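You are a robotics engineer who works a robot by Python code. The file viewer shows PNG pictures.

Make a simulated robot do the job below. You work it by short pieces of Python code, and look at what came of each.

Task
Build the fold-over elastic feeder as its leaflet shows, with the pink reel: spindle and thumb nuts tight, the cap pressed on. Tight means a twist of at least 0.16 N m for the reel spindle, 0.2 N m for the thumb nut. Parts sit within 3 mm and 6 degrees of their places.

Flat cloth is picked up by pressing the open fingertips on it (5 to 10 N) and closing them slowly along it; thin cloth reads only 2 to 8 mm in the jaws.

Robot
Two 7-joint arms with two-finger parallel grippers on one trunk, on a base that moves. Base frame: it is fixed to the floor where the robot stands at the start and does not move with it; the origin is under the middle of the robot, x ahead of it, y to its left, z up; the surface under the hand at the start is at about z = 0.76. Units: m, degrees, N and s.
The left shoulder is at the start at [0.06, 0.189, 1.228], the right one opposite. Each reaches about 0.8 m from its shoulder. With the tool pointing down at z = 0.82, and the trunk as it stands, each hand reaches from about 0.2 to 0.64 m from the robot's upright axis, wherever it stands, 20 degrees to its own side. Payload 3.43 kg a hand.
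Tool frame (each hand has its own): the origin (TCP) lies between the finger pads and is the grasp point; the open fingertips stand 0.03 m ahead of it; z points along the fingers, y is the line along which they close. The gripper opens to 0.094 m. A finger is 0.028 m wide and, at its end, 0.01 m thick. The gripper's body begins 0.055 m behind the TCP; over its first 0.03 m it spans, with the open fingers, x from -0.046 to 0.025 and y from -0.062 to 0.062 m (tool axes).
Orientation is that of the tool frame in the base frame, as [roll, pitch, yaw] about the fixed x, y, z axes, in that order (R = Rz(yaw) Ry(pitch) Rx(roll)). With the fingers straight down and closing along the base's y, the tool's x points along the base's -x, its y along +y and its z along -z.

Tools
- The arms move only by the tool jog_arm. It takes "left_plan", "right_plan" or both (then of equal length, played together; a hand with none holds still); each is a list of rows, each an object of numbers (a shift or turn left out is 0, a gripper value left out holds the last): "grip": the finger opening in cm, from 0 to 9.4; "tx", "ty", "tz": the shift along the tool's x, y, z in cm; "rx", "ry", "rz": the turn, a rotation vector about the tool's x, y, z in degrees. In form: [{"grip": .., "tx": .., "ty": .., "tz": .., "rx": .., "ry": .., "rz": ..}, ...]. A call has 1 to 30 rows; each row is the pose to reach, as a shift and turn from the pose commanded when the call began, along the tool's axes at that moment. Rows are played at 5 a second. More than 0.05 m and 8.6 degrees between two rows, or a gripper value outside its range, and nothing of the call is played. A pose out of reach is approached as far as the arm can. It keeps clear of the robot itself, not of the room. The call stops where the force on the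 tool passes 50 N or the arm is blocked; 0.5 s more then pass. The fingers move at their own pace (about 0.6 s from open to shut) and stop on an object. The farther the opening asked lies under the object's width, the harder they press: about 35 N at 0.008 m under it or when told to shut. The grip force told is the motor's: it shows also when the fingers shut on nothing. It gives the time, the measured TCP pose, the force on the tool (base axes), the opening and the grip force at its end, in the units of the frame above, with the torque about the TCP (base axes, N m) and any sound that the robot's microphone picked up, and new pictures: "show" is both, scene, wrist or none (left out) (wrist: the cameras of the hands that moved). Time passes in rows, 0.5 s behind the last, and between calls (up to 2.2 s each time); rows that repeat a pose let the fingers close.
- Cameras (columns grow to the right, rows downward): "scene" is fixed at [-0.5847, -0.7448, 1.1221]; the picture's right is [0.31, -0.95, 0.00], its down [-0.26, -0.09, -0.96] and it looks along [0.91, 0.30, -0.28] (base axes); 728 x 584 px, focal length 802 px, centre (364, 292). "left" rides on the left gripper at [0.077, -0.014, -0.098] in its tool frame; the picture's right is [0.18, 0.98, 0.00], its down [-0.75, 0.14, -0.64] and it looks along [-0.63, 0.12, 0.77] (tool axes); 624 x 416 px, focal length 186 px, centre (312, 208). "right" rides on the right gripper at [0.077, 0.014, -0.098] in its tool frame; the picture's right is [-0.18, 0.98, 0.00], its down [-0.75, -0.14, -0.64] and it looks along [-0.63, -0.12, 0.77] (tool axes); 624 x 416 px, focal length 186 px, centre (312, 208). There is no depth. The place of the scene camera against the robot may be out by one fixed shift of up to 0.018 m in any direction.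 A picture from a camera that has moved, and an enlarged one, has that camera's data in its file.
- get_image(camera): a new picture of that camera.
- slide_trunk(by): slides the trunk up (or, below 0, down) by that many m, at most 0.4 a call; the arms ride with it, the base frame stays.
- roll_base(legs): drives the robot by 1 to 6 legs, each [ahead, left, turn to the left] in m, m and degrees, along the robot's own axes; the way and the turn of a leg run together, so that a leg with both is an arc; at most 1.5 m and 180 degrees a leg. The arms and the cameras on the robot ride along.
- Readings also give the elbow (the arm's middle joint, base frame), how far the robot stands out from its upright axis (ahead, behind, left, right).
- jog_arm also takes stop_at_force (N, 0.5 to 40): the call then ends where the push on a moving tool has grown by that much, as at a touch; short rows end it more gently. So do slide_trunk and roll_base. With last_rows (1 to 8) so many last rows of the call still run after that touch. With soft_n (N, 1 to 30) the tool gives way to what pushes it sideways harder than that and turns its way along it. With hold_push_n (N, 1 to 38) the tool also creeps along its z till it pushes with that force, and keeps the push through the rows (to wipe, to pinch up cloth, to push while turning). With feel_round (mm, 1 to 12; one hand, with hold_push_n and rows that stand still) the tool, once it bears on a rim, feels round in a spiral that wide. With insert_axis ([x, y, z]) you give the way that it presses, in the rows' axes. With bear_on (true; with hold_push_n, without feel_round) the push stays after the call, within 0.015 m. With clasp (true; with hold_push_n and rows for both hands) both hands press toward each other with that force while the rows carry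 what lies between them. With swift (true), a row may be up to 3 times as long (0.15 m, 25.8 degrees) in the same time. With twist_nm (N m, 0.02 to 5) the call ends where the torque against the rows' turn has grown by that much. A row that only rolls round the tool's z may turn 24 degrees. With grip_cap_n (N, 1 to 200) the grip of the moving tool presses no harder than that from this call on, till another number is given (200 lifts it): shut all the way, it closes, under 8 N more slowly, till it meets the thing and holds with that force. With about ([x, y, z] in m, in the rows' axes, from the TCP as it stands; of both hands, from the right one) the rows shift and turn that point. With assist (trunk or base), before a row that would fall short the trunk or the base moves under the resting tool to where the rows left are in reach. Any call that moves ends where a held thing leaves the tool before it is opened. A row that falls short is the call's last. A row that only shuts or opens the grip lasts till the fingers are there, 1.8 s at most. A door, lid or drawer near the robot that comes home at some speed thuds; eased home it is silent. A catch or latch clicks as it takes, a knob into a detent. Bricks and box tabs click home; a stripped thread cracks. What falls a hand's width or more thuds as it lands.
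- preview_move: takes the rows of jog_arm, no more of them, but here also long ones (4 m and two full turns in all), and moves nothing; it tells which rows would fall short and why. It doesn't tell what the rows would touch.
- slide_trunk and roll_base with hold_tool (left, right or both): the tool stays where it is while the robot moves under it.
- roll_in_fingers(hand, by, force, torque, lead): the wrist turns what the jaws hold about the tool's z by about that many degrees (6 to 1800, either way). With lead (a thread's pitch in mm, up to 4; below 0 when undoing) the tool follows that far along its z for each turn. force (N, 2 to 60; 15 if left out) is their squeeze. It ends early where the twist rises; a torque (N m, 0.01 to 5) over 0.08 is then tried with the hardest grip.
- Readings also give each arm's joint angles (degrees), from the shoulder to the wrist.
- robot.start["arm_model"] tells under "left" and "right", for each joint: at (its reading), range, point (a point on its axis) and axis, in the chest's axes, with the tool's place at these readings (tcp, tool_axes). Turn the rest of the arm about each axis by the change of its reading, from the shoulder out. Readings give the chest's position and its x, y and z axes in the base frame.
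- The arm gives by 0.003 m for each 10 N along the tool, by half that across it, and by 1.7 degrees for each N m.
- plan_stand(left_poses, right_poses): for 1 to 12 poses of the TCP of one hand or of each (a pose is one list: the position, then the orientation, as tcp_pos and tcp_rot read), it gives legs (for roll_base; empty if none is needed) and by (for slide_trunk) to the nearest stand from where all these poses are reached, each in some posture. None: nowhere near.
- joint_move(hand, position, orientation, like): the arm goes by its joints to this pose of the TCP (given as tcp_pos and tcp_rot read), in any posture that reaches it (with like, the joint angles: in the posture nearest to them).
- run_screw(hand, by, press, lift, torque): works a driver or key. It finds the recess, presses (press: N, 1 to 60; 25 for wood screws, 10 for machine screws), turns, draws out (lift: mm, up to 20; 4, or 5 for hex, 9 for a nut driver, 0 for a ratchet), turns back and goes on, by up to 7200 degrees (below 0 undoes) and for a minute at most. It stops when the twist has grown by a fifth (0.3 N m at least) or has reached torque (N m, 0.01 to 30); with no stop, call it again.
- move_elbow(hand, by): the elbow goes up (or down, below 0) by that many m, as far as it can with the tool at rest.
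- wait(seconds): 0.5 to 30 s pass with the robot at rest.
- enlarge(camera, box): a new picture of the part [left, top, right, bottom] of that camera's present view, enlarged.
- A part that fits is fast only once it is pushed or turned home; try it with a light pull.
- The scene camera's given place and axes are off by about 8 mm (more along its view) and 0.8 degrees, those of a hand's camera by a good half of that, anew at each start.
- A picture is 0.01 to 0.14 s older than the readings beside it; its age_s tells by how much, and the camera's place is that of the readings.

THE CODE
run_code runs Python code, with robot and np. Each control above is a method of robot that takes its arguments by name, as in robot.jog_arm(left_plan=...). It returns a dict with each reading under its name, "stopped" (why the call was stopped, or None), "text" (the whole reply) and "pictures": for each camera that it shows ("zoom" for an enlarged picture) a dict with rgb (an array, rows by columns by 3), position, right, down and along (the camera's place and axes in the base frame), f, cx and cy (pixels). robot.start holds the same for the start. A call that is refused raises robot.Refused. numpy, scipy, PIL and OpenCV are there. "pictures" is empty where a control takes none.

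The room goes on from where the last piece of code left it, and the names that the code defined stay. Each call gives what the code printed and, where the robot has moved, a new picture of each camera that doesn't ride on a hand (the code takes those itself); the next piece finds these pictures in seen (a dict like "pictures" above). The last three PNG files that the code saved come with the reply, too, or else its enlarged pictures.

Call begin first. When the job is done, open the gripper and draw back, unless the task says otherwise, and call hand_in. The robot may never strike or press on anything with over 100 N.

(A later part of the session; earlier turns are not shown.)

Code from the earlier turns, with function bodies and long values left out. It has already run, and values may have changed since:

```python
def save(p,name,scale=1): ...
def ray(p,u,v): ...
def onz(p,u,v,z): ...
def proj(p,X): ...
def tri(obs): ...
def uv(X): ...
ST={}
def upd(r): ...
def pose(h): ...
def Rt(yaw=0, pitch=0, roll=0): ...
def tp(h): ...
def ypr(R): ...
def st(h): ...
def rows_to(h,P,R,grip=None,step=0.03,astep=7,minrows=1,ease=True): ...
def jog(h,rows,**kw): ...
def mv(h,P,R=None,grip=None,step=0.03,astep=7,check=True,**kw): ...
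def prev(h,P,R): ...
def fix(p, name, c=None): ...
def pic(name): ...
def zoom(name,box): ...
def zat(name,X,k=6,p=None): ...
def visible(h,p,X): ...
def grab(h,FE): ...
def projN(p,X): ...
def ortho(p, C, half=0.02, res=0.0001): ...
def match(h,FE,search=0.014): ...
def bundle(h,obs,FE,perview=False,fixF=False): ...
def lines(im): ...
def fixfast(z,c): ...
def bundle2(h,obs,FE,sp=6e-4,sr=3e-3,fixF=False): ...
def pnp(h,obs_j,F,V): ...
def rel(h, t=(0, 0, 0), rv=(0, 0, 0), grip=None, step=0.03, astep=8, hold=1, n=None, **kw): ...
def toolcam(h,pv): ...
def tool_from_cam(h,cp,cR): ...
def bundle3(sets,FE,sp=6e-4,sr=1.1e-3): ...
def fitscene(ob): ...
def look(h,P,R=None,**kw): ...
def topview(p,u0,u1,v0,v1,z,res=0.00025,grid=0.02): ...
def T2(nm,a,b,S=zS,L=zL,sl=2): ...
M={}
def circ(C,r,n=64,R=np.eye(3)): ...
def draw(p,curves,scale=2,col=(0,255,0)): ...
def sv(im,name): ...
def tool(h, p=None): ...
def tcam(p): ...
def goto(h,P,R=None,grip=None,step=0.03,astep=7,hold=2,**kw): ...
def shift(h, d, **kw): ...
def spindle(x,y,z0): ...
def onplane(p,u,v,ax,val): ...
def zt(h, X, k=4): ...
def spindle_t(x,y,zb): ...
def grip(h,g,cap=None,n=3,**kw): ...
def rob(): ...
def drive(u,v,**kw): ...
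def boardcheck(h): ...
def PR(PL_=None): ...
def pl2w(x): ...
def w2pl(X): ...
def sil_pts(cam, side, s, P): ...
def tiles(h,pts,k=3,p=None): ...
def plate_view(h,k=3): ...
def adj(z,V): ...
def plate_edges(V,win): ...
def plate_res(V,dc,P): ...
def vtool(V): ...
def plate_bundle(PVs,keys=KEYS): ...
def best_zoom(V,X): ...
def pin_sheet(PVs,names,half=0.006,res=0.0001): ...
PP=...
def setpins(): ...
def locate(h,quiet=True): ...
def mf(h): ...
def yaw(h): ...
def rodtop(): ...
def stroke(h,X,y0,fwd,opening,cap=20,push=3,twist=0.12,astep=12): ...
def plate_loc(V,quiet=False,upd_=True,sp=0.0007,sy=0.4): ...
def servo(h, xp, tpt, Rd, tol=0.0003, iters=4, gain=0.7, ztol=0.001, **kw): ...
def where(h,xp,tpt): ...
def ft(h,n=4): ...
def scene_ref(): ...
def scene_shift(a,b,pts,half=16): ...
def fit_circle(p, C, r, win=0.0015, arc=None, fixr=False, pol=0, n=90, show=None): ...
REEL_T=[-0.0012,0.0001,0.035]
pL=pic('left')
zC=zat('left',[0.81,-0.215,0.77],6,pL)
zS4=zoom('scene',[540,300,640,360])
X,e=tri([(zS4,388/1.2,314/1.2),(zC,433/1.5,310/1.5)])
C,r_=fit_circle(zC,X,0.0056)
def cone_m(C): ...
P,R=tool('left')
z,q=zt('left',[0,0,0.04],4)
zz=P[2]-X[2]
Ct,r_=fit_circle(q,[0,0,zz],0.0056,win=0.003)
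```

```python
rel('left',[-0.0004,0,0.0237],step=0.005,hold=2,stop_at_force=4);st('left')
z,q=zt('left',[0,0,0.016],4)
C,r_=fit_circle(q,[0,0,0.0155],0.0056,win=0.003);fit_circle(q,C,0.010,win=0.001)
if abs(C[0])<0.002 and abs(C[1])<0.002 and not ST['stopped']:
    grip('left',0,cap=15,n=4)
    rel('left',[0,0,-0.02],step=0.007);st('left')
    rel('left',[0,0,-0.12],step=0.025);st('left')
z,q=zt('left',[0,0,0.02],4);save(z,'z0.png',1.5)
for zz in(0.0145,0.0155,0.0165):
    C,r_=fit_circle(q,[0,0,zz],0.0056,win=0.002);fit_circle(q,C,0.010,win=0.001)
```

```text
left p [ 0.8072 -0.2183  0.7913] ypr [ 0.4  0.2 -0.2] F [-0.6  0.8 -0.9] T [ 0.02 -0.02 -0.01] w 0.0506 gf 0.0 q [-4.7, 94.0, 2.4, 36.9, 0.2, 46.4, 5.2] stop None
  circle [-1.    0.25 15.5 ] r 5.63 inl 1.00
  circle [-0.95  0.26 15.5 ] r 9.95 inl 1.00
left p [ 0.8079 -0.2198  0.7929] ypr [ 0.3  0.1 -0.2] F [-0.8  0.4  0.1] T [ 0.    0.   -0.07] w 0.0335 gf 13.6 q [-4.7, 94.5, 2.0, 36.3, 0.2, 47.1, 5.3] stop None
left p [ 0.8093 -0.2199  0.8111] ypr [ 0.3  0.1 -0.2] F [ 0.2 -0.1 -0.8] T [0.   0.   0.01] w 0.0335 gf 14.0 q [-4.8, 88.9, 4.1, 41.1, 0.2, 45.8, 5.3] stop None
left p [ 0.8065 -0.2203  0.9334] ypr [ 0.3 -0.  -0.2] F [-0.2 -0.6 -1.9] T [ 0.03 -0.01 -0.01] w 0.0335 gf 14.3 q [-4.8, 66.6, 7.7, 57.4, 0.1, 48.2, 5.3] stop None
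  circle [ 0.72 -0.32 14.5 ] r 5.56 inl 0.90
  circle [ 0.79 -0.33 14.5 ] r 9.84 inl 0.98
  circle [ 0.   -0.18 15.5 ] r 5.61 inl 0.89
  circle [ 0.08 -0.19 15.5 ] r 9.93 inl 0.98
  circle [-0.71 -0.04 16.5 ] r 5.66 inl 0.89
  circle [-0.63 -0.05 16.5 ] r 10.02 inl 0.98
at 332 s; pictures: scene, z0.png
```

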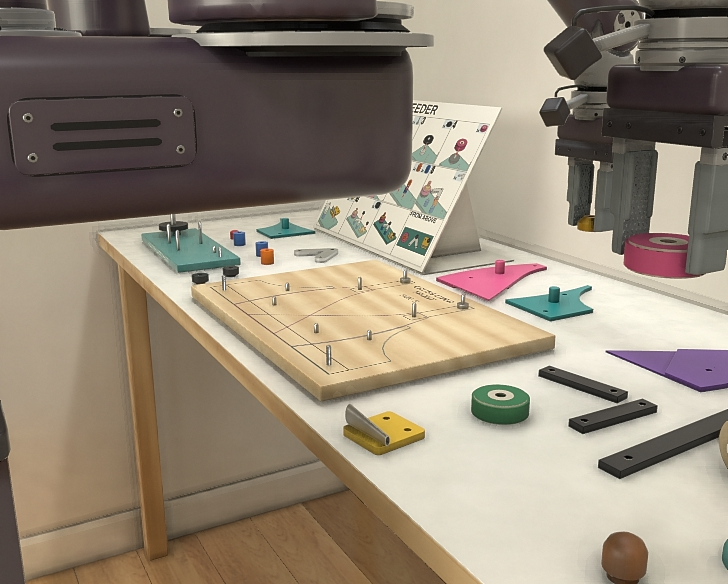

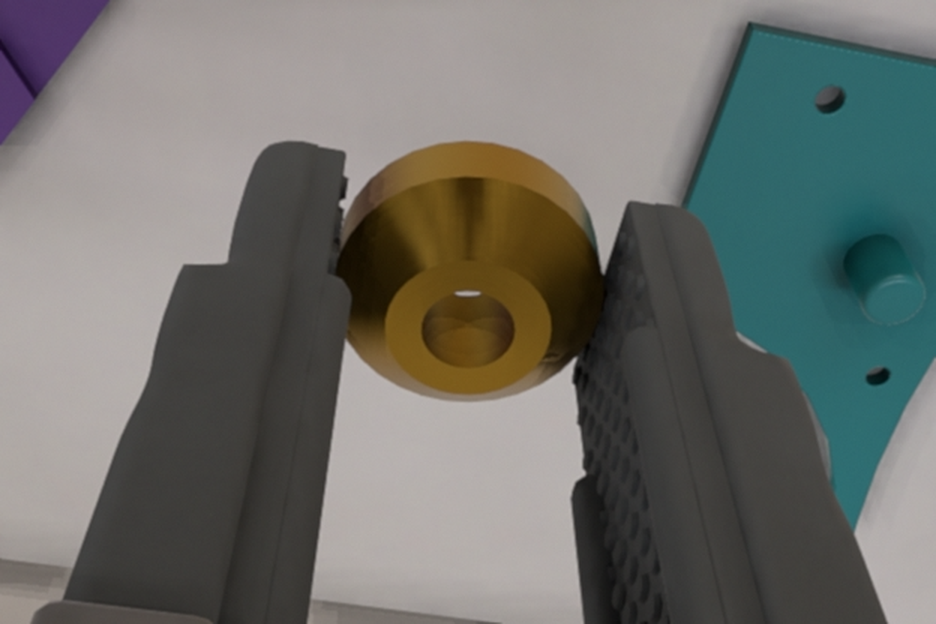

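```python
CONE_T=[-0.0001,-0.00015,0.0317]
def relbase(a,b,z):
    (u,v),hd=rob();return [u+a,v+b,z]
goto('left',relbase(0.40,0.2,1.0),Rt(0));st('left')
goto('left',relbase(0.255,0.26,1.07),Rt(0));st('left')
drive(0.10,-0.30);drive(0.10,0.395);st('left');st('right')
goto('right',[0.50,0.50,0.95],Rt(0));st('right')
goto('right',[*M['tip'][:2],0.846+0.035+0.02],Rt(0),step=0.02);st('right')
P,R,V=where('right',PP['tip'],REEL_T);save(V['p'],'r.png',1.5)
```

```text
left p [ 0.6137 -0.1589  0.9984] ypr [ 0.3  0.1 -0.2] F [-0.1 -0.1 -0.9] T [ 0.04 -0.01  0.  ] w 0.0335 gf 13.6 q [2.6, 22.9, 27.1, 108.4, 0.3, 21.6, -2.2] stop None
left p [ 0.4699 -0.0998  1.0681] ypr [-0.1  0.1  0.3] F [0.1 0.5 0.2] T [0.   0.   0.01] w 0.0335 gf 13.7 q [20.4, -4.8, 27.8, 137.0, -0.7, 19.6, -19.6] stop None
robot (array([ 0.0966, -0.3026]), -0.20000000000000284) None [0.379, 0.262, 0.313, 0.264]
robot (array([0.0974, 0.3851]), -0.6000000000000014) None [0.384, 0.262, 0.308, 0.258]
left p [0.3554 0.6433 1.0687] ypr [0.  0.2 0.4] F [-0.8  0.1 -0.7] T [-0.01 -0.01  0.02] w 0.0335 gf 13.3 q [20.4, -4.8, 27.9, 137.0, -0.6, 19.6, -19.7] stop None
right p [0.4376 0.1919 0.9957] ypr [-0.3  0.1 -0. ] F [-0.1  0.8 -0.3] T [ 0.01  0.02 -0.01] w 0.0568 gf 11.9 q [0.1, 9.9, 41.2, 113.8, -0.4, 15.0, 0.5] stop None
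right p [0.5016 0.502  0.9507] ypr [-0.3  0.1 -0.1] F [-0.3  1.1  0.1] T [-0.02  0.01 -0.04] w 0.0568 gf 12.1 q [-42.1, 44.6, 26.9, 73.1, -0.4, 35.4, 42.6] stop None
right p [0.5081 0.58   0.9019] ypr [0.1 0.2 0. ] F [ 0.1 -0.7 -0.6] T [-0.02 -0.03  0.03] w 0.0568 gf 13.2 q [-48.0, 64.3, 18.3, 53.6, -0.2, 43.5, 47.8] stop None
  part - target mm [ 1.8  -3.35 21.03] ypr [0.22 0.27 0.02] mad 0.020 plate 0.5048 0.4856 -1.67
at 347 s; pictures: scene, r.png
```

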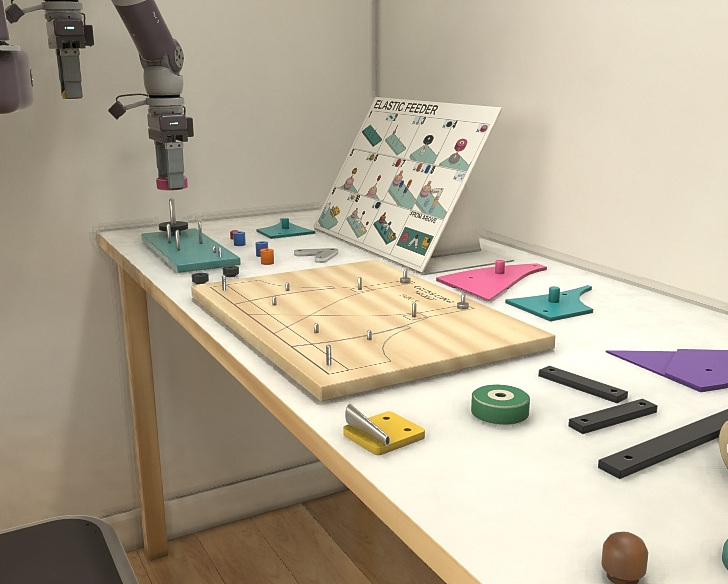

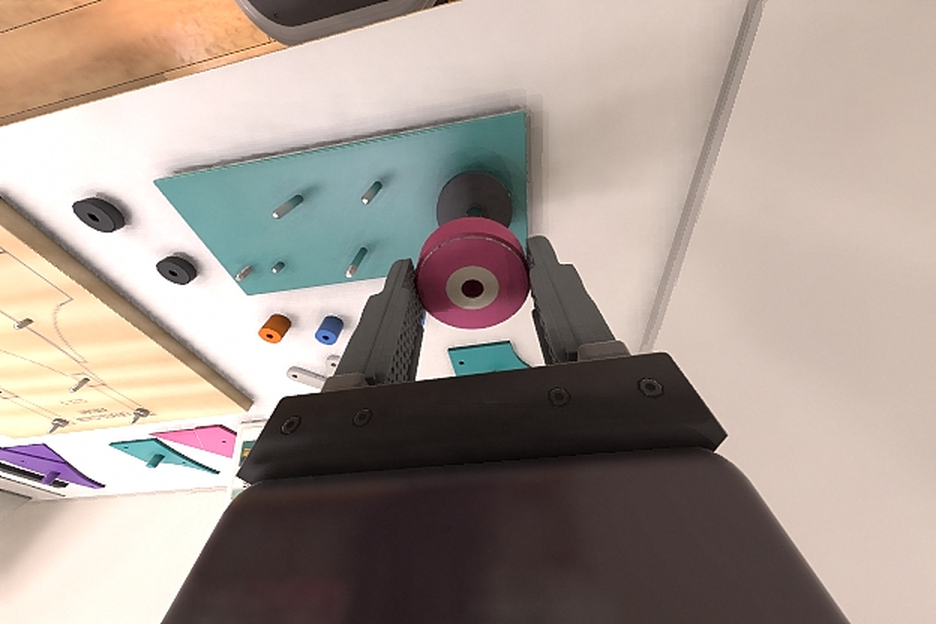

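```python
z,q=zt('right',[0,0,0.015],4);C,r_=fit_circle(q,[-0.001,0,0.015],0.013)
REEL_T=[C[0]+0.0001,C[1],0.035]
servo('right',np.array(PP['tip'])+[0,0,0.003],REEL_T,Rt(0))
r=rel('right',[0,0,0.013],step=0.001,hold=2,stop_at_force=3);st('right')
P,R,V=where('right',PP['tip'],REEL_T)
z,q=zt('right',[0,0,0.015],3.2);save(z,'z0.png',1.5)
zS=zoom('scene',[130,170,251,267]);save(zS,'z1.png',1.2)
```

```text
circle [-1.33  0.12 15.  ] r 12.98 inl 1.00
  err mm [ -1.83   3.34 -18.03] rot [0.02 0.29 0.23] n [90, 47, 40, 33] mad 0.023 yaw -1.67
  err mm [-1.02 -0.06  0.18] rot [0.02 0.29 0.07] n [90, 49, 39, 31] mad 0.024 yaw -1.81
  err mm [-0.02  0.56  0.17] rot [0.02 0.28 0.02] n [90, 48, 39, 29] mad 0.025 yaw -1.87
  err mm [ 0.57 -0.16  0.  ] rot [-0.05  0.26  0.09] n [90, 48, 39, 32] mad 0.027 yaw -1.79
  err mm [ 0.02 -0.33  0.15] rot [-0.02  0.29  0.09] n [90, 49, 39, 34] mad 0.023 yaw -1.79
right p [0.5077 0.5849 0.8723] ypr [0.1 0.2 0. ] F [ 1.1  0.1 -0.5] T [-0.02 -0.01  0.02] w 0.0568 gf 12.7 q [-48.4, 69.9, 17.4, 49.7, -0.2, 42.8, 48.3] stop None
  part - target mm [-0.02  0.74 -9.3 ] ypr [0.2  0.29 0.03] mad 0.026 plate 0.5043 0.4858 -1.68
at 353 s; pictures: scene, z0.png, z1.png
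```

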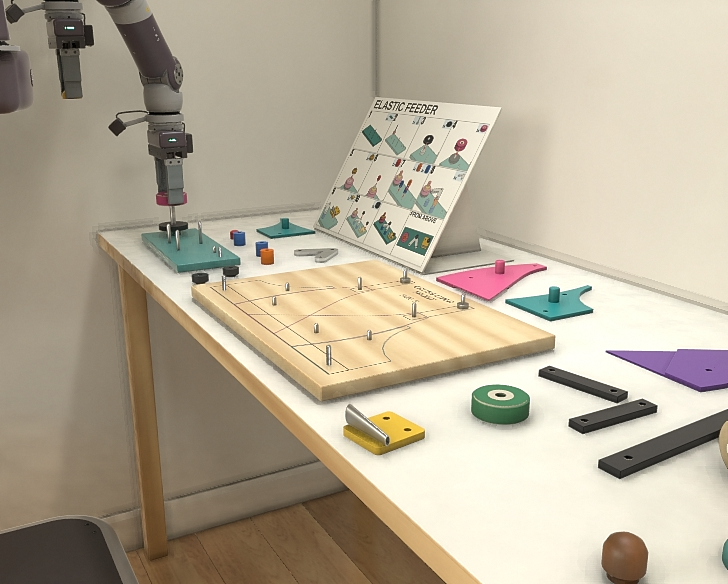

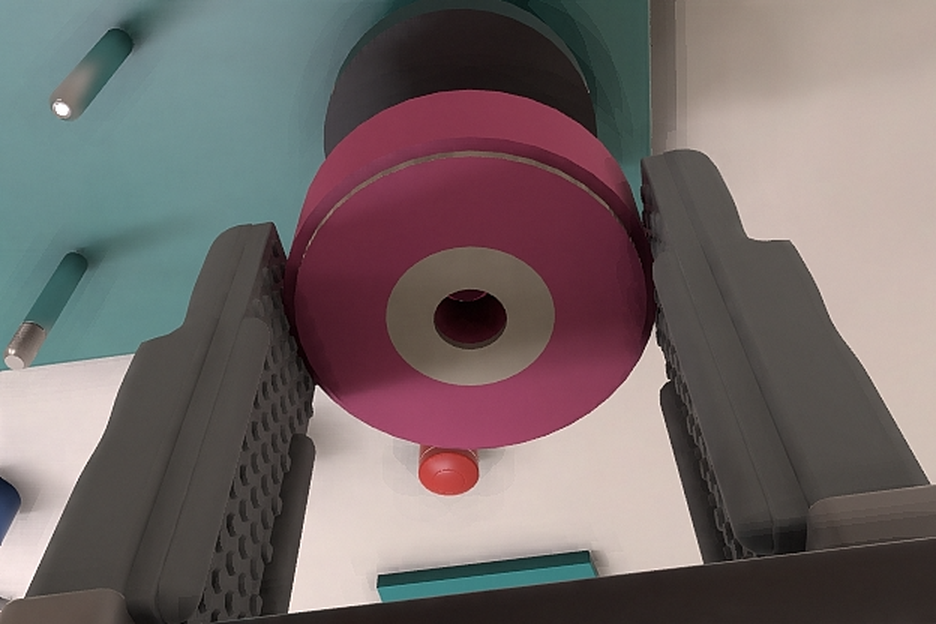

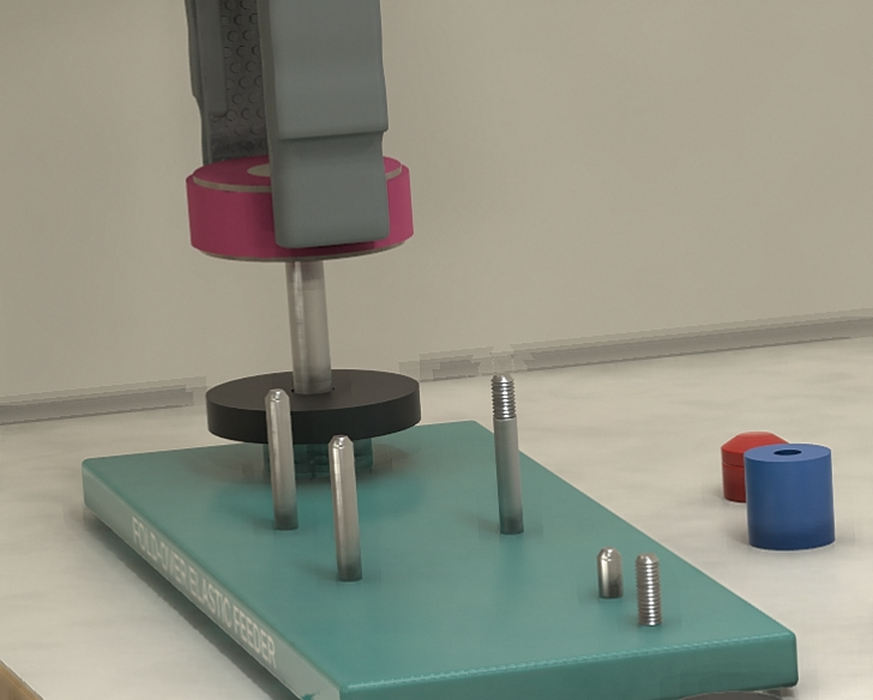

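```python
r=rel('right',[0,-0.0004,0.02],step=0.0012,hold=2,stop_at_force=4);st('right')
P,R,V=where('right',PP['tip'],REEL_T)
if not r['stopped']:
    r=rel('right',[0,0,0.023],step=0.001,hold=2,stop_at_force=3);st('right')
    P,R,V=where('right',PP['tip'],REEL_T)
zS=zoom('scene',[130,180,251,277]);save(zS,'z0.png',1.5)
```

```text
right p [0.5062 0.5834 0.8518] ypr [0.1 0.1 0. ] F [-0.4 -0.6  0.3] T [ 0.01 -0.    0.  ] w 0.0568 gf 12.3 q [-48.3, 73.5, 16.8, 47.3, -0.2, 42.2, 48.2] stop None
  part - target mm [  0.27  -0.1  -29.04] ypr [0.08 0.3  0.05] mad 0.032 plate 0.5047 0.4855 -1.81
  >> stopped in row 22 (right hand): the force on the tool changed by as much as was asked; the commanded pose now lies on the row's line, as far along as the tool got
right p [0.5067 0.5828 0.8324] ypr [0.1 0.1 0. ] F [ 0.7 -0.3  1. ] T [-0.03  0.   -0.04] w 0.0568 gf 12.3 q [-48.3, 77.4, 15.9, 44.5, -0.1, 42.1, 48.2] stop stopped in row 22 (right hand): the force on the tool changed by as much as was asked; the commanded pose now lies on the row's line, as far along as the tool got
  part - target mm [  0.33  -0.05 -48.97] ypr [ 0.13  0.27 -0.05] mad 0.035 plate 0.5047 0.4853 -1.73
at 362 s; pictures: scene, z0.png
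```

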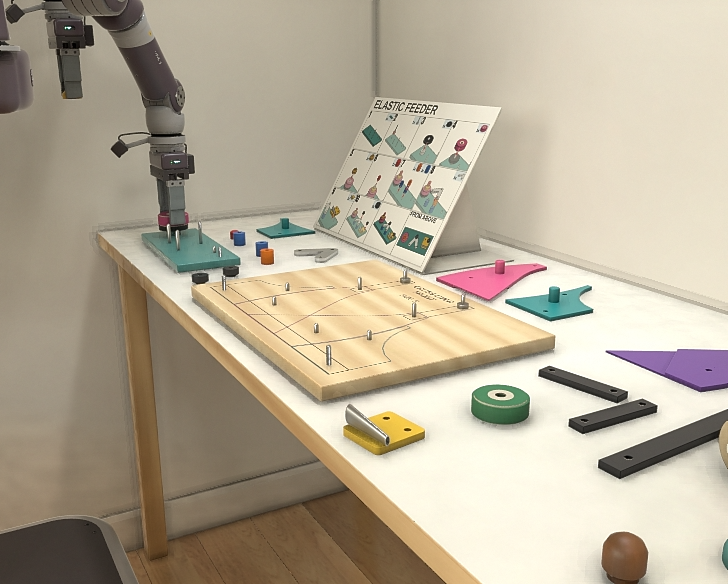

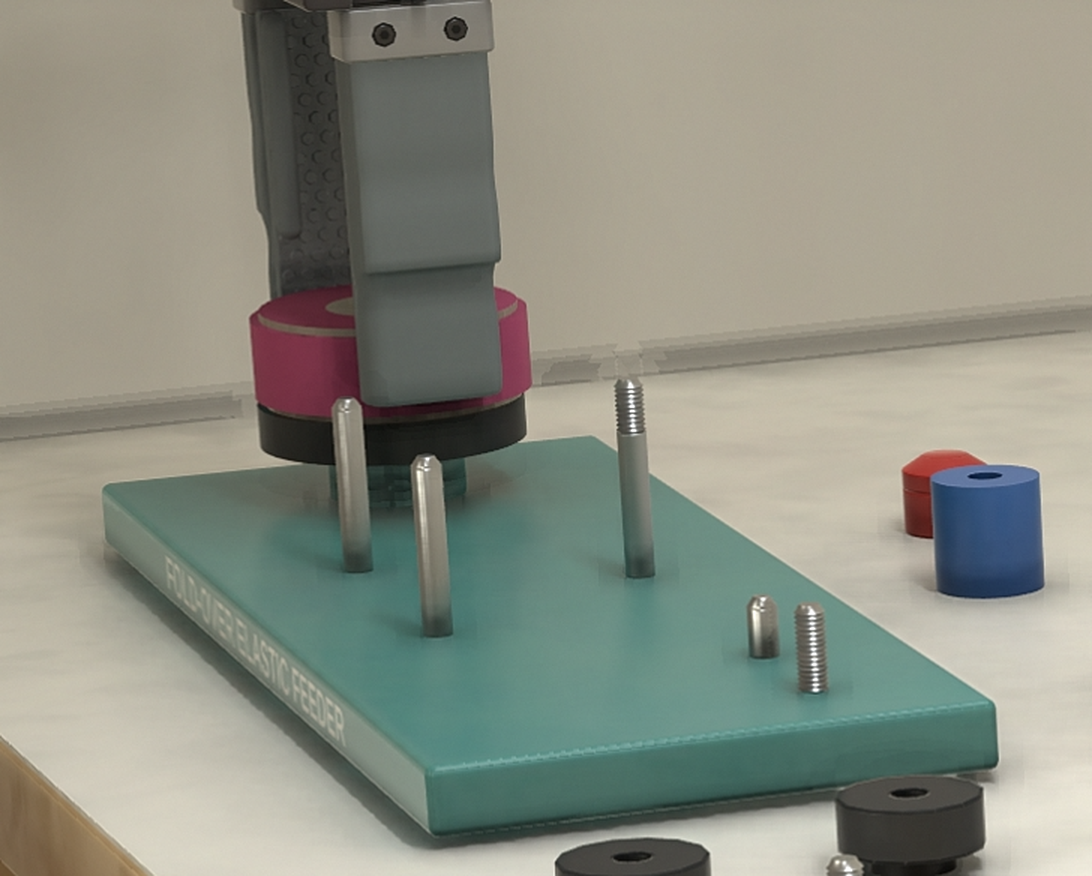

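```python
jog('right',[dict(grip=7.0)]*3)
rel('right',[0,0,-0.10],step=0.02);st('right')
goto('right',[0.50,0.22,0.97],Rt(0));st('right')
goto('left',[0.50,0.60,0.97],Rt(0));st('left')
goto('left',[*M['tip'][:2],0.846+0.0317+0.015],Rt(0),step=0.015);st('left')
z,q=zt('left',[0,0,0.02],4);C,r_=fit_circle(q,[0,0,0.0157],0.010,win=0.001)
CONE_T=[C[0],C[1],0.0317]
servo('left',np.array(PP['tip'])+[0,0,0.003],CONE_T,Rt(0))
r=rel('left',[0,0,0.013],step=0.001,hold=2,stop_at_force=3);st('left')
P,R,V=where('left',PP['tip'],CONE_T)
z,q=zt('left',[0,0,0.015],3.2);save(z,'z0.png',1.5)
zS=zoom('scene',[130,170,251,267]);save(zS,'z1.png',1.2)
```

```text
right p [0.5056 0.5813 0.9338] ypr [0.1 0.1 0. ] F [-0.5 -0.8  0.2] T [-0.01 -0.02 -0.02] w 0.0708 gf 0.0 q [-48.3, 59.6, 18.4, 56.2, -0.1, 45.5, 48.1] stop None
right p [0.5019 0.2201 0.9685] ypr [ 0.1 -0.2 -0.1] F [0.  0.  0.2] T [-0.05 -0.05 -0.01] w 0.0708 gf 0.0 q [-4.2, 23.0, 38.6, 98.5, 0.0, 20.1, 4.0] stop None
left p [0.4997 0.5999 0.9693] ypr [-0.   0.2  0.3] F [-0.4 -0.3 -0.4] T [ 0.    0.   -0.03] w 0.0335 gf 14.2 q [4.6, 26.9, 30.2, 105.5, -1.0, 17.1, -3.6] stop None
left p [0.5083 0.5824 0.8922] ypr [ 0.  -0.2 -0.1] F [-0.4  0.1 -1. ] T [0.   0.01 0.  ] w 0.0335 gf 13.2 q [1.7, 40.2, 33.2, 96.3, 0.5, 10.4, -2.1] stop None
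  circle [-0.05 -0.15 15.7 ] r 9.93 inl 0.99
  err mm [ -0.6    1.29 -11.42] rot [-0.08 -0.08 -0.11] n [90, 65, 40, 34] mad 0.029 yaw -1.86
  err mm [-0.36 -0.17 -0.45] rot [-0.09 -0.13 -0.  ] n [90, 64, 40, 24] mad 0.029 yaw -1.79
  err mm [-0.39 -0.04 -0.67] rot [-0.07 -0.12 -0.01] n [90, 64, 40, 21] mad 0.029 yaw -1.79
  err mm [ 0.06  0.24 -0.45] rot [-0.1  -0.11 -0.07] n [90, 64, 40, 20] mad 0.031 yaw -1.84
left p [0.507  0.5834 0.8698] ypr [ 0.  -0.2 -0.1] F [-0.3  0.1 -0.5] T [ 0.02 -0.01 -0.01] w 0.0335 gf 13.8 q [1.9, 44.1, 34.0, 93.7, 0.6, 8.3, -2.3] stop None
  part - target mm [-0.94 -0.24 -9.09] ypr [ 0.  -0.1 -0.1] mad 0.028 plate 0.5048 0.4848 -1.77
at 377 s; pictures: scene, z0.png, z1.png
```

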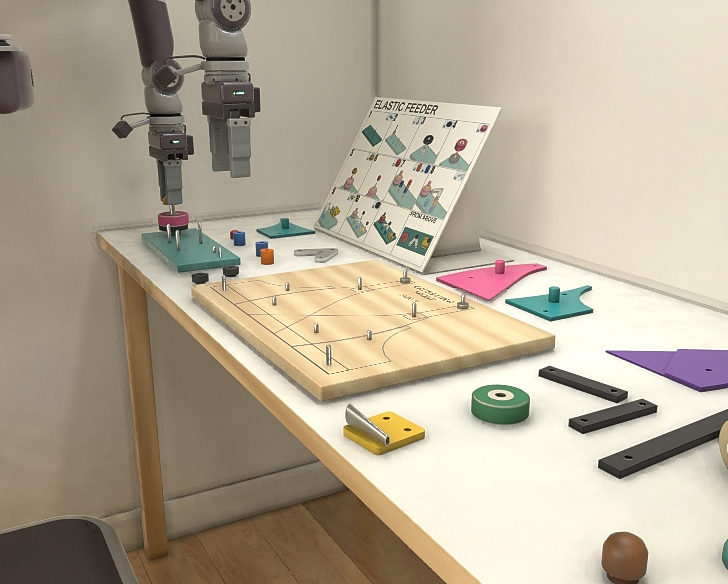

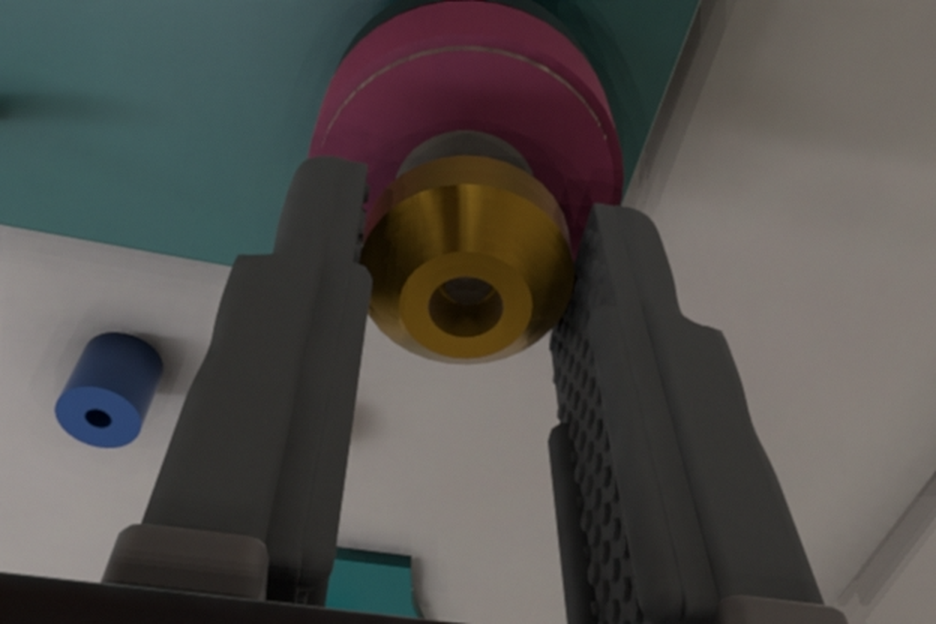

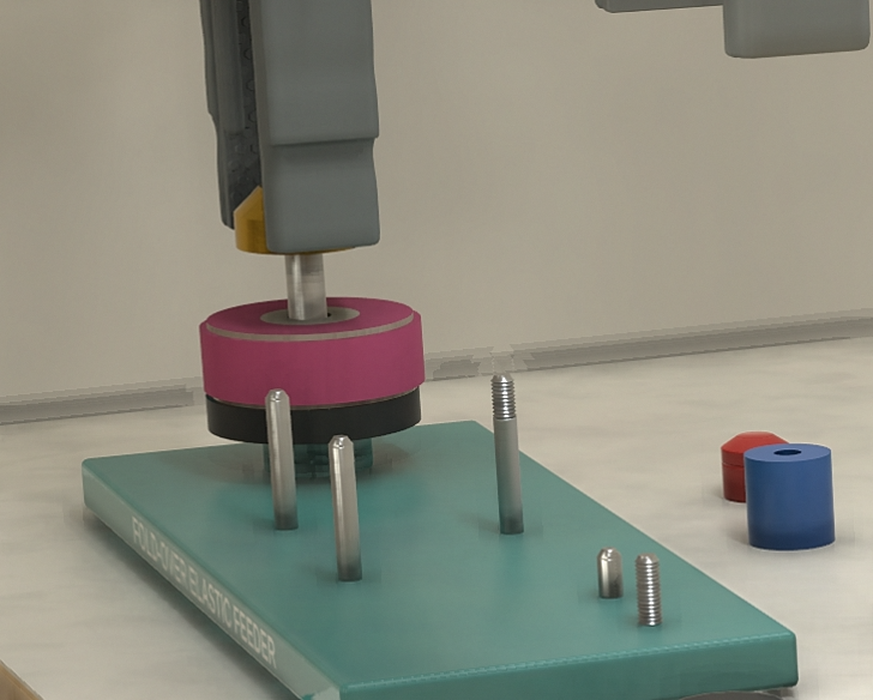

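```python
r=rel('left',[-0.0005,0.0001,0.023],step=0.001,hold=2,stop_at_force=3);st('left')
P,R,V=where('left',PP['tip'],CONE_T)
zS=zoom('scene',[130,170,251,267]);save(zS,'z1.png',1.2)
```

```text
>> stopped in row 24 (left hand): the force on the tool changed by as much as was asked; the commanded pose now lies on the row's line, as far along as the tool got
left p [0.5078 0.5835 0.8498] ypr [ 0.  -0.2 -0.1] F [-0.3  0.8  0.1] T [ 0.06 -0.06  0.01] w 0.0335 gf 13.2 q [2.0, 47.6, 34.4, 91.1, 0.7, 7.0, -2.5] stop stopped in row 24 (left hand): the force on the tool changed by as much as was asked; the commanded pose now lies on the row's line, as far along as the tool got
  part - target mm [ -0.02   0.36 -28.69] ypr [-0.07 -0.05 -0.11] mad 0.023 plate 0.5044 0.4851 -1.87
at 383 s; pictures: scene, z1.png
```

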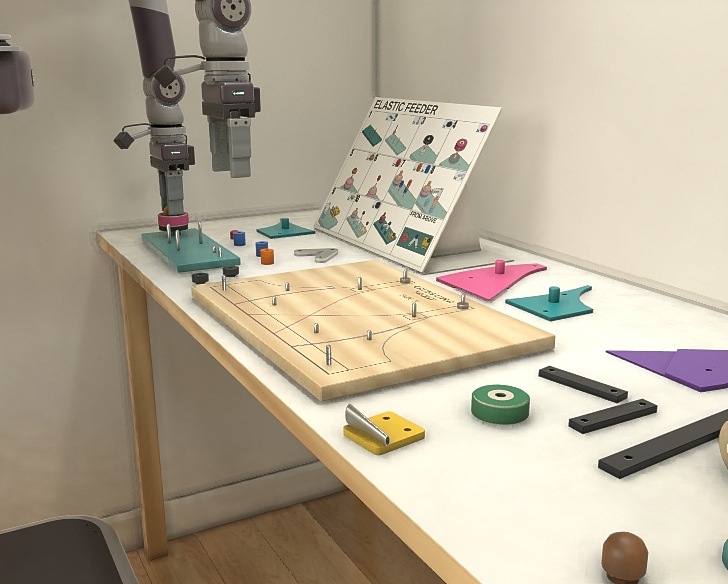

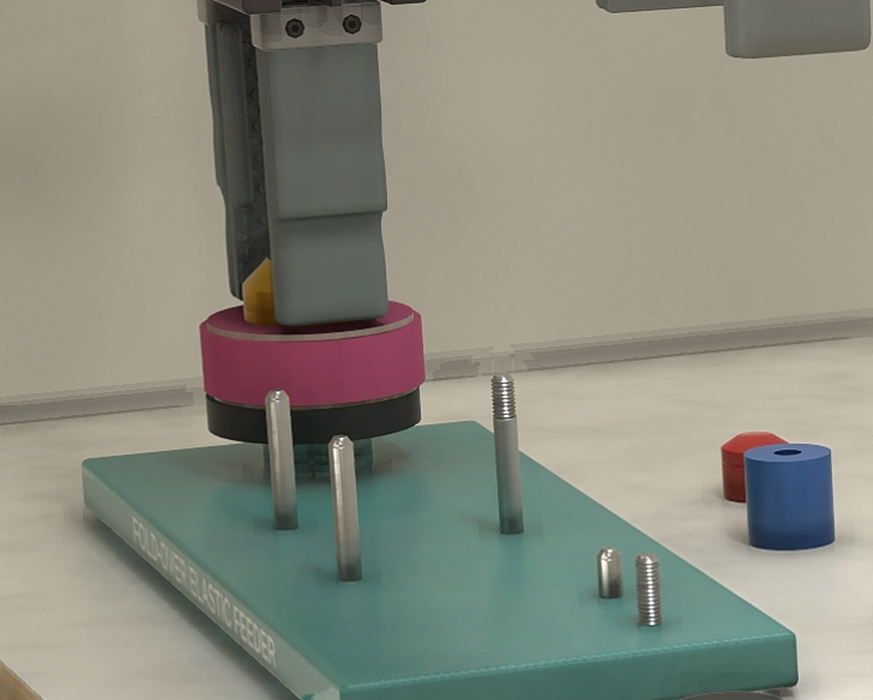

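```python
jog('left',[dict(grip=4.5)]*3)
rel('left',[0,0,-0.07],step=0.015);st('left')
goto('left',[0.60,0.55,0.89],Rt(0),grip=3.6);st('left')
P,R,V=locate('left');save(V['p'],'l.png',1.5)
zC=adj(zat('left',[0.615,0.55,0.77],6),V);save(zC,'z0.png',1.5)
zS=zoom('scene',[150,180,271,277]);save(zS,'z1.png',2)
```

```text
left p [0.5084 0.5828 0.9184] ypr [-0.1 -0.4 -0.1] F [-0.4  0.6  0.3] T [-0.01 -0.01  0.03] w 0.0454 gf 0.0 q [2.0, 35.8, 32.5, 98.9, 0.4, 12.9, -2.2] stop None
left p [0.5992 0.5472 0.8885] ypr [-0.1  0.1 -0.1] F [-0.3  0.   0. ] T [0.02 0.01 0.  ] w 0.036 gf 0.0 q [-3.0, 52.5, 24.0, 77.8, 0.3, 25.4, 2.8] stop None
at 387 s; pictures: scene, l.png, z0.png, z1.png
```

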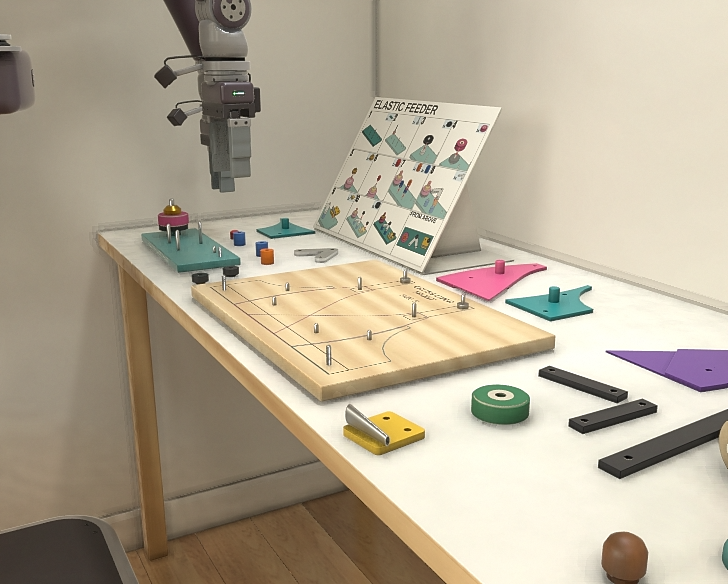

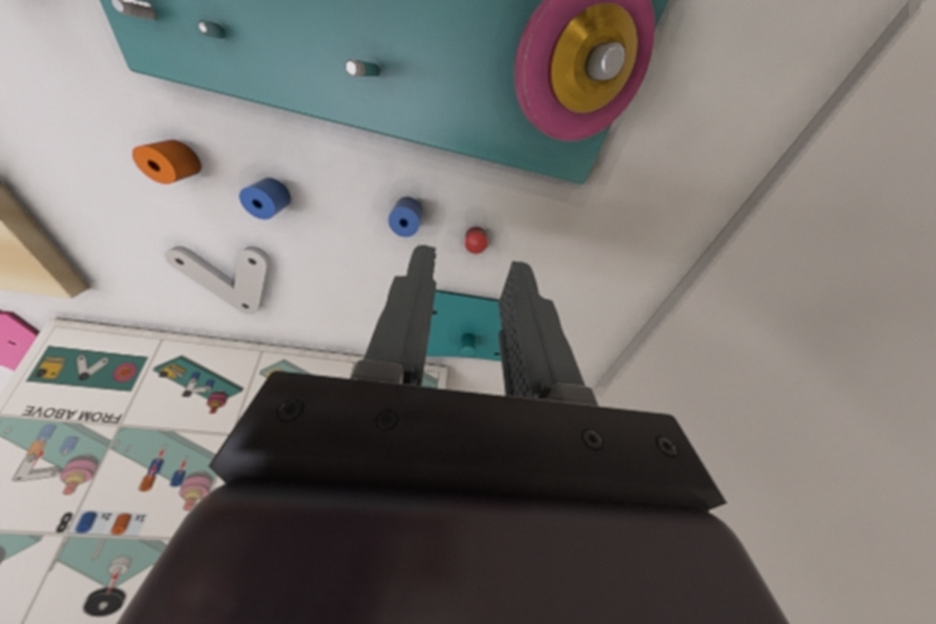

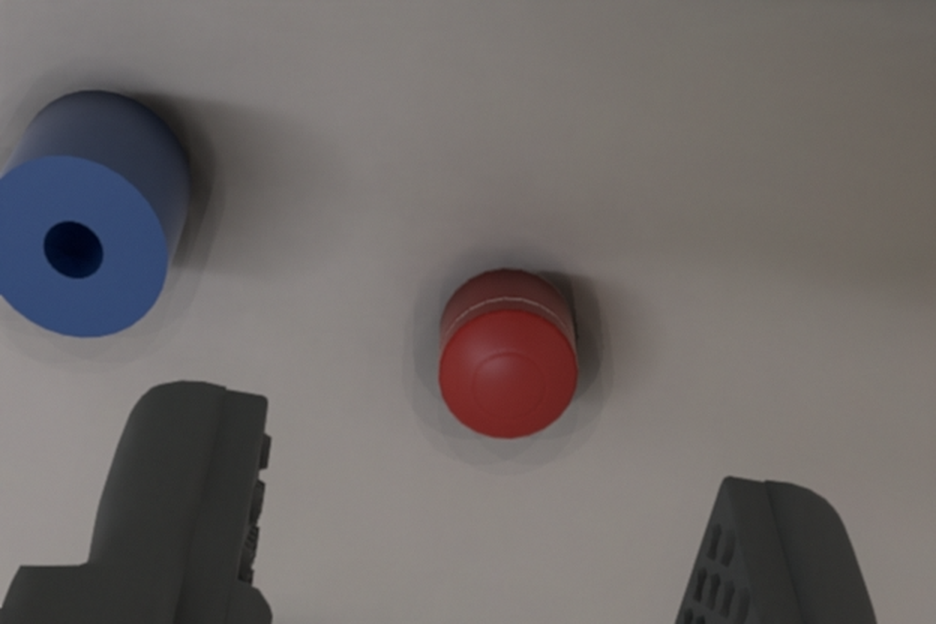

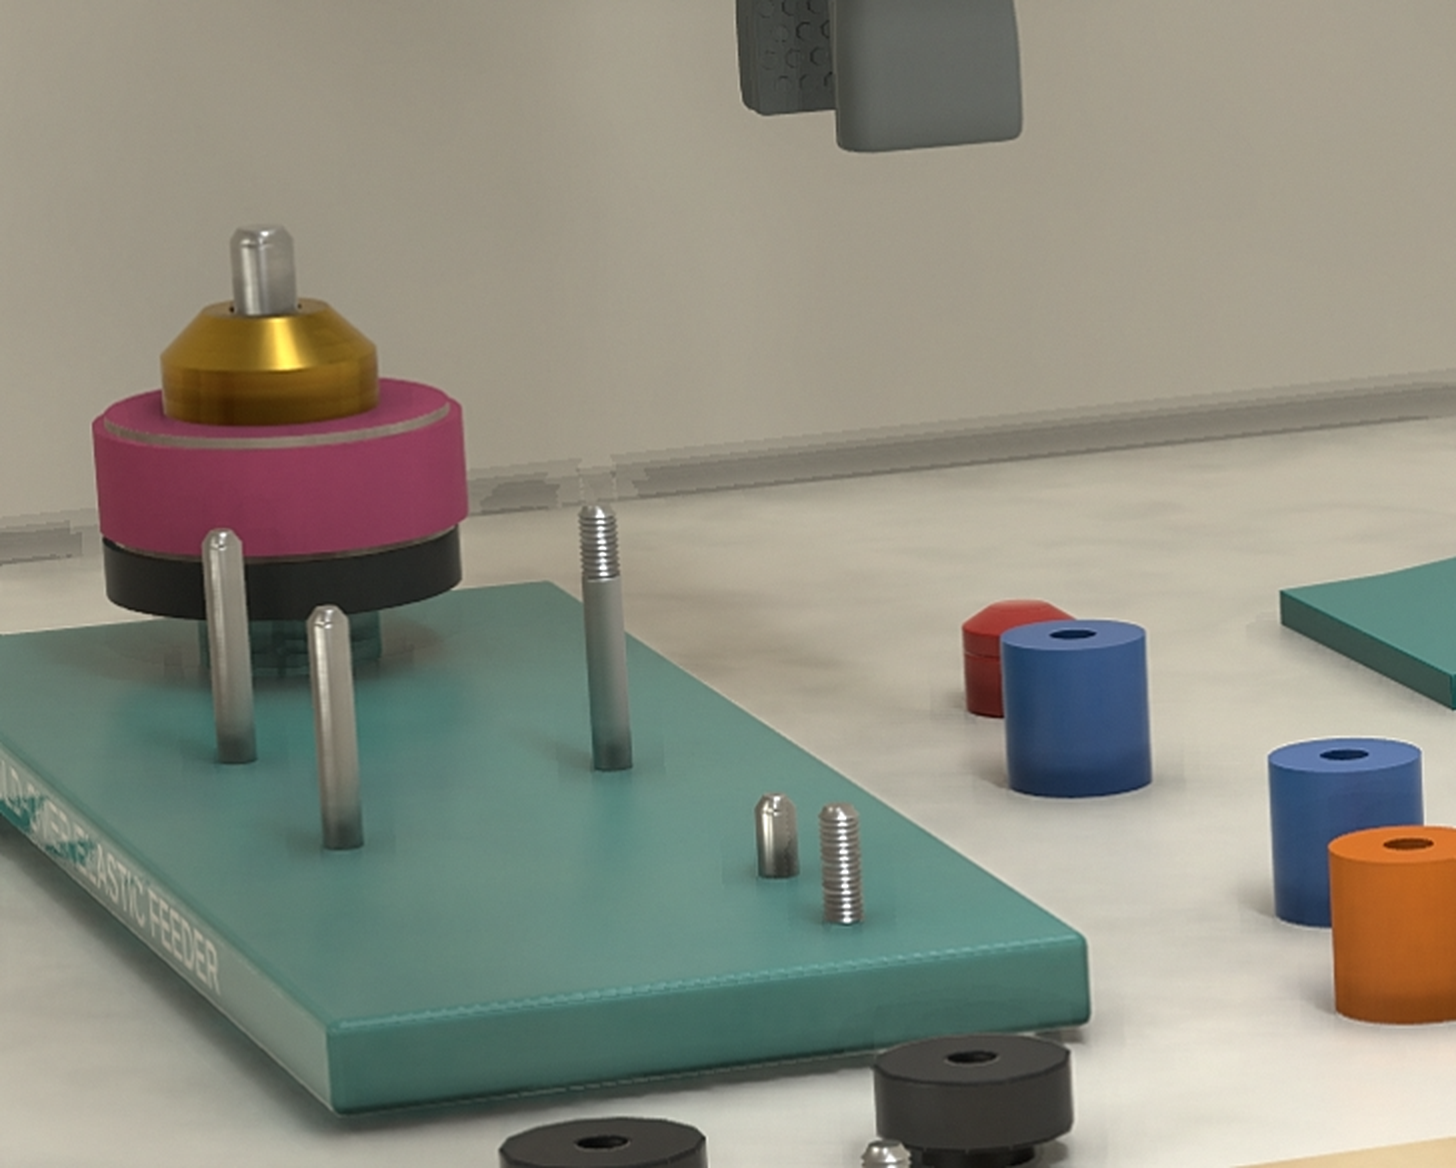

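```python
X,e=tri([(zS,1019/2,604/2),(zC,507/1.5,384/1.5)]);print(X,e)
C,r_=fit_circle(zC,[*X[:2],X[2]-0.0035],0.009,arc=(-80,80))
fit_circle(zC,[*X[:2],0.7605],0.009,arc=(110,250))
M['cap']=np.array([*C[:2],X[2]])
def cap_m(C): return [circ(C,0.0043,32),circ(C-[0,0,0.0035],0.009,32),circ(C-[0,0,0.0165],0.009,32)]
sv(draw(zS,cap_m(M['cap']),2),'z1.png');sv(draw(zC,cap_m(M['cap']),1.5),'z0.png')
for nm,g in dict(blueL=[0.611,0.503,0.785],blueR=[0.616,0.400,0.785],orange=[0.602,0.339,0.785]).items():
    z=adj(zat('left',g,6),V);M[nm],r_=fit_circle(z,g,0.0035,win=0.003,pol=1);fit_circle(z,M[nm],0.011,arc=(-60,60))
```

```text
[0.6215 0.5571 0.7778] [array([-0.7,  0.4]), array([-0.5,  1.3])]
  circle [621.74 557.44 774.29] r 9.41 inl 1.00
  circle [622.04 557.47 760.5 ] r 9.48 inl 0.93
  circle [610.27 500.69 785.  ] r 3.56 inl 1.00
  circle [610.26 500.69 785.  ] r 11.36 inl 1.00
  circle [615.68 399.25 785.  ] r 3.56 inl 1.00
  circle [615.51 399.31 785.  ] r 11.49 inl 0.94
  circle [602.09 340.8  785.  ] r 3.58 inl 1.00
  circle [602.   340.89 785.  ] r 11.44 inl 0.92
at 387 s; pictures: z1.png, z0.png
```

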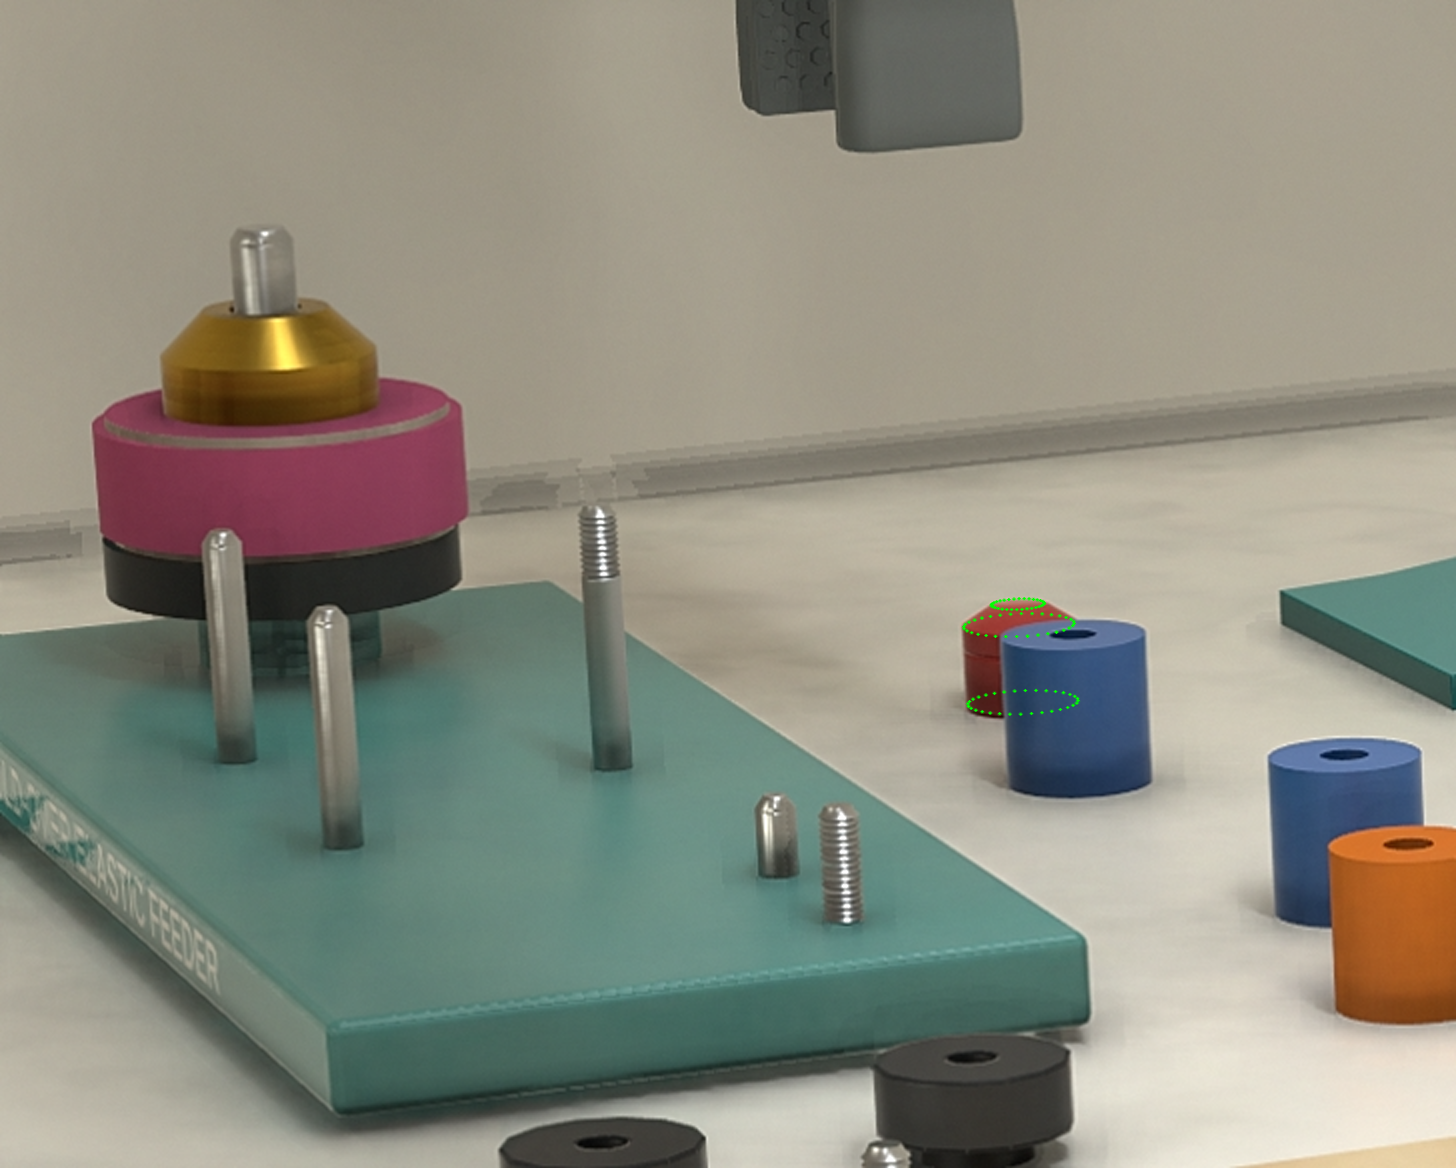

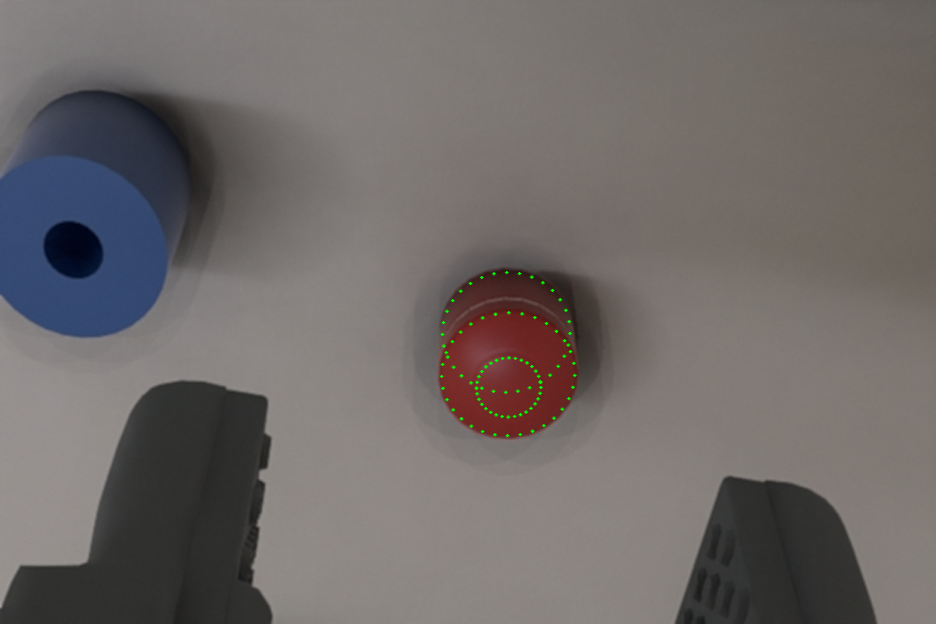

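```python
Sp=pic('scene')
print('cam corner',onplane(Sp,415,376,1,-0.535),onplane(Sp,392,340,1,-0.525),'tcp was .4465 -.537 .815')
goto('left',[*M['cap'][:2],0.88],Rt(45),grip=3.4)
goto('left',[*M['cap'][:2],0.818],Rt(45),step=0.01,stop_at_force=5);st('left')
P,R=tool('left');z,q=zt('left',[0,0,0.045],5)
zz=P[2]-0.7743
C,r_=fit_circle(q,[0,0,zz],0.0094,arc=(100,260),win=0.003);fit_circle(q,C+[0,0,0.013],0.0094,arc=(-70,70));save(z,'z0.png',1.5)
```

```text
cam corner [ 0.3516 -0.535   0.914 ] [ 0.3405 -0.525   0.937 ] tcp was .4465 -.537 .815
left p [0.6219 0.5574 0.8166] ypr [44.8  0.2  0.2] F [-0.4 -0.4  0.5] T [ 0.04  0.01 -0.01] w 0.0344 gf 0.0 q [-1.7, 68.6, 21.0, 63.5, -0.4, 26.7, 47.1] stop None
  circle [ 0.16  0.17 43.16] r 9.39 inl 0.97
  circle [ 0.21  0.19 56.16] r 9.40 inl 0.92
at 392 s; pictures: scene, z0.png
```

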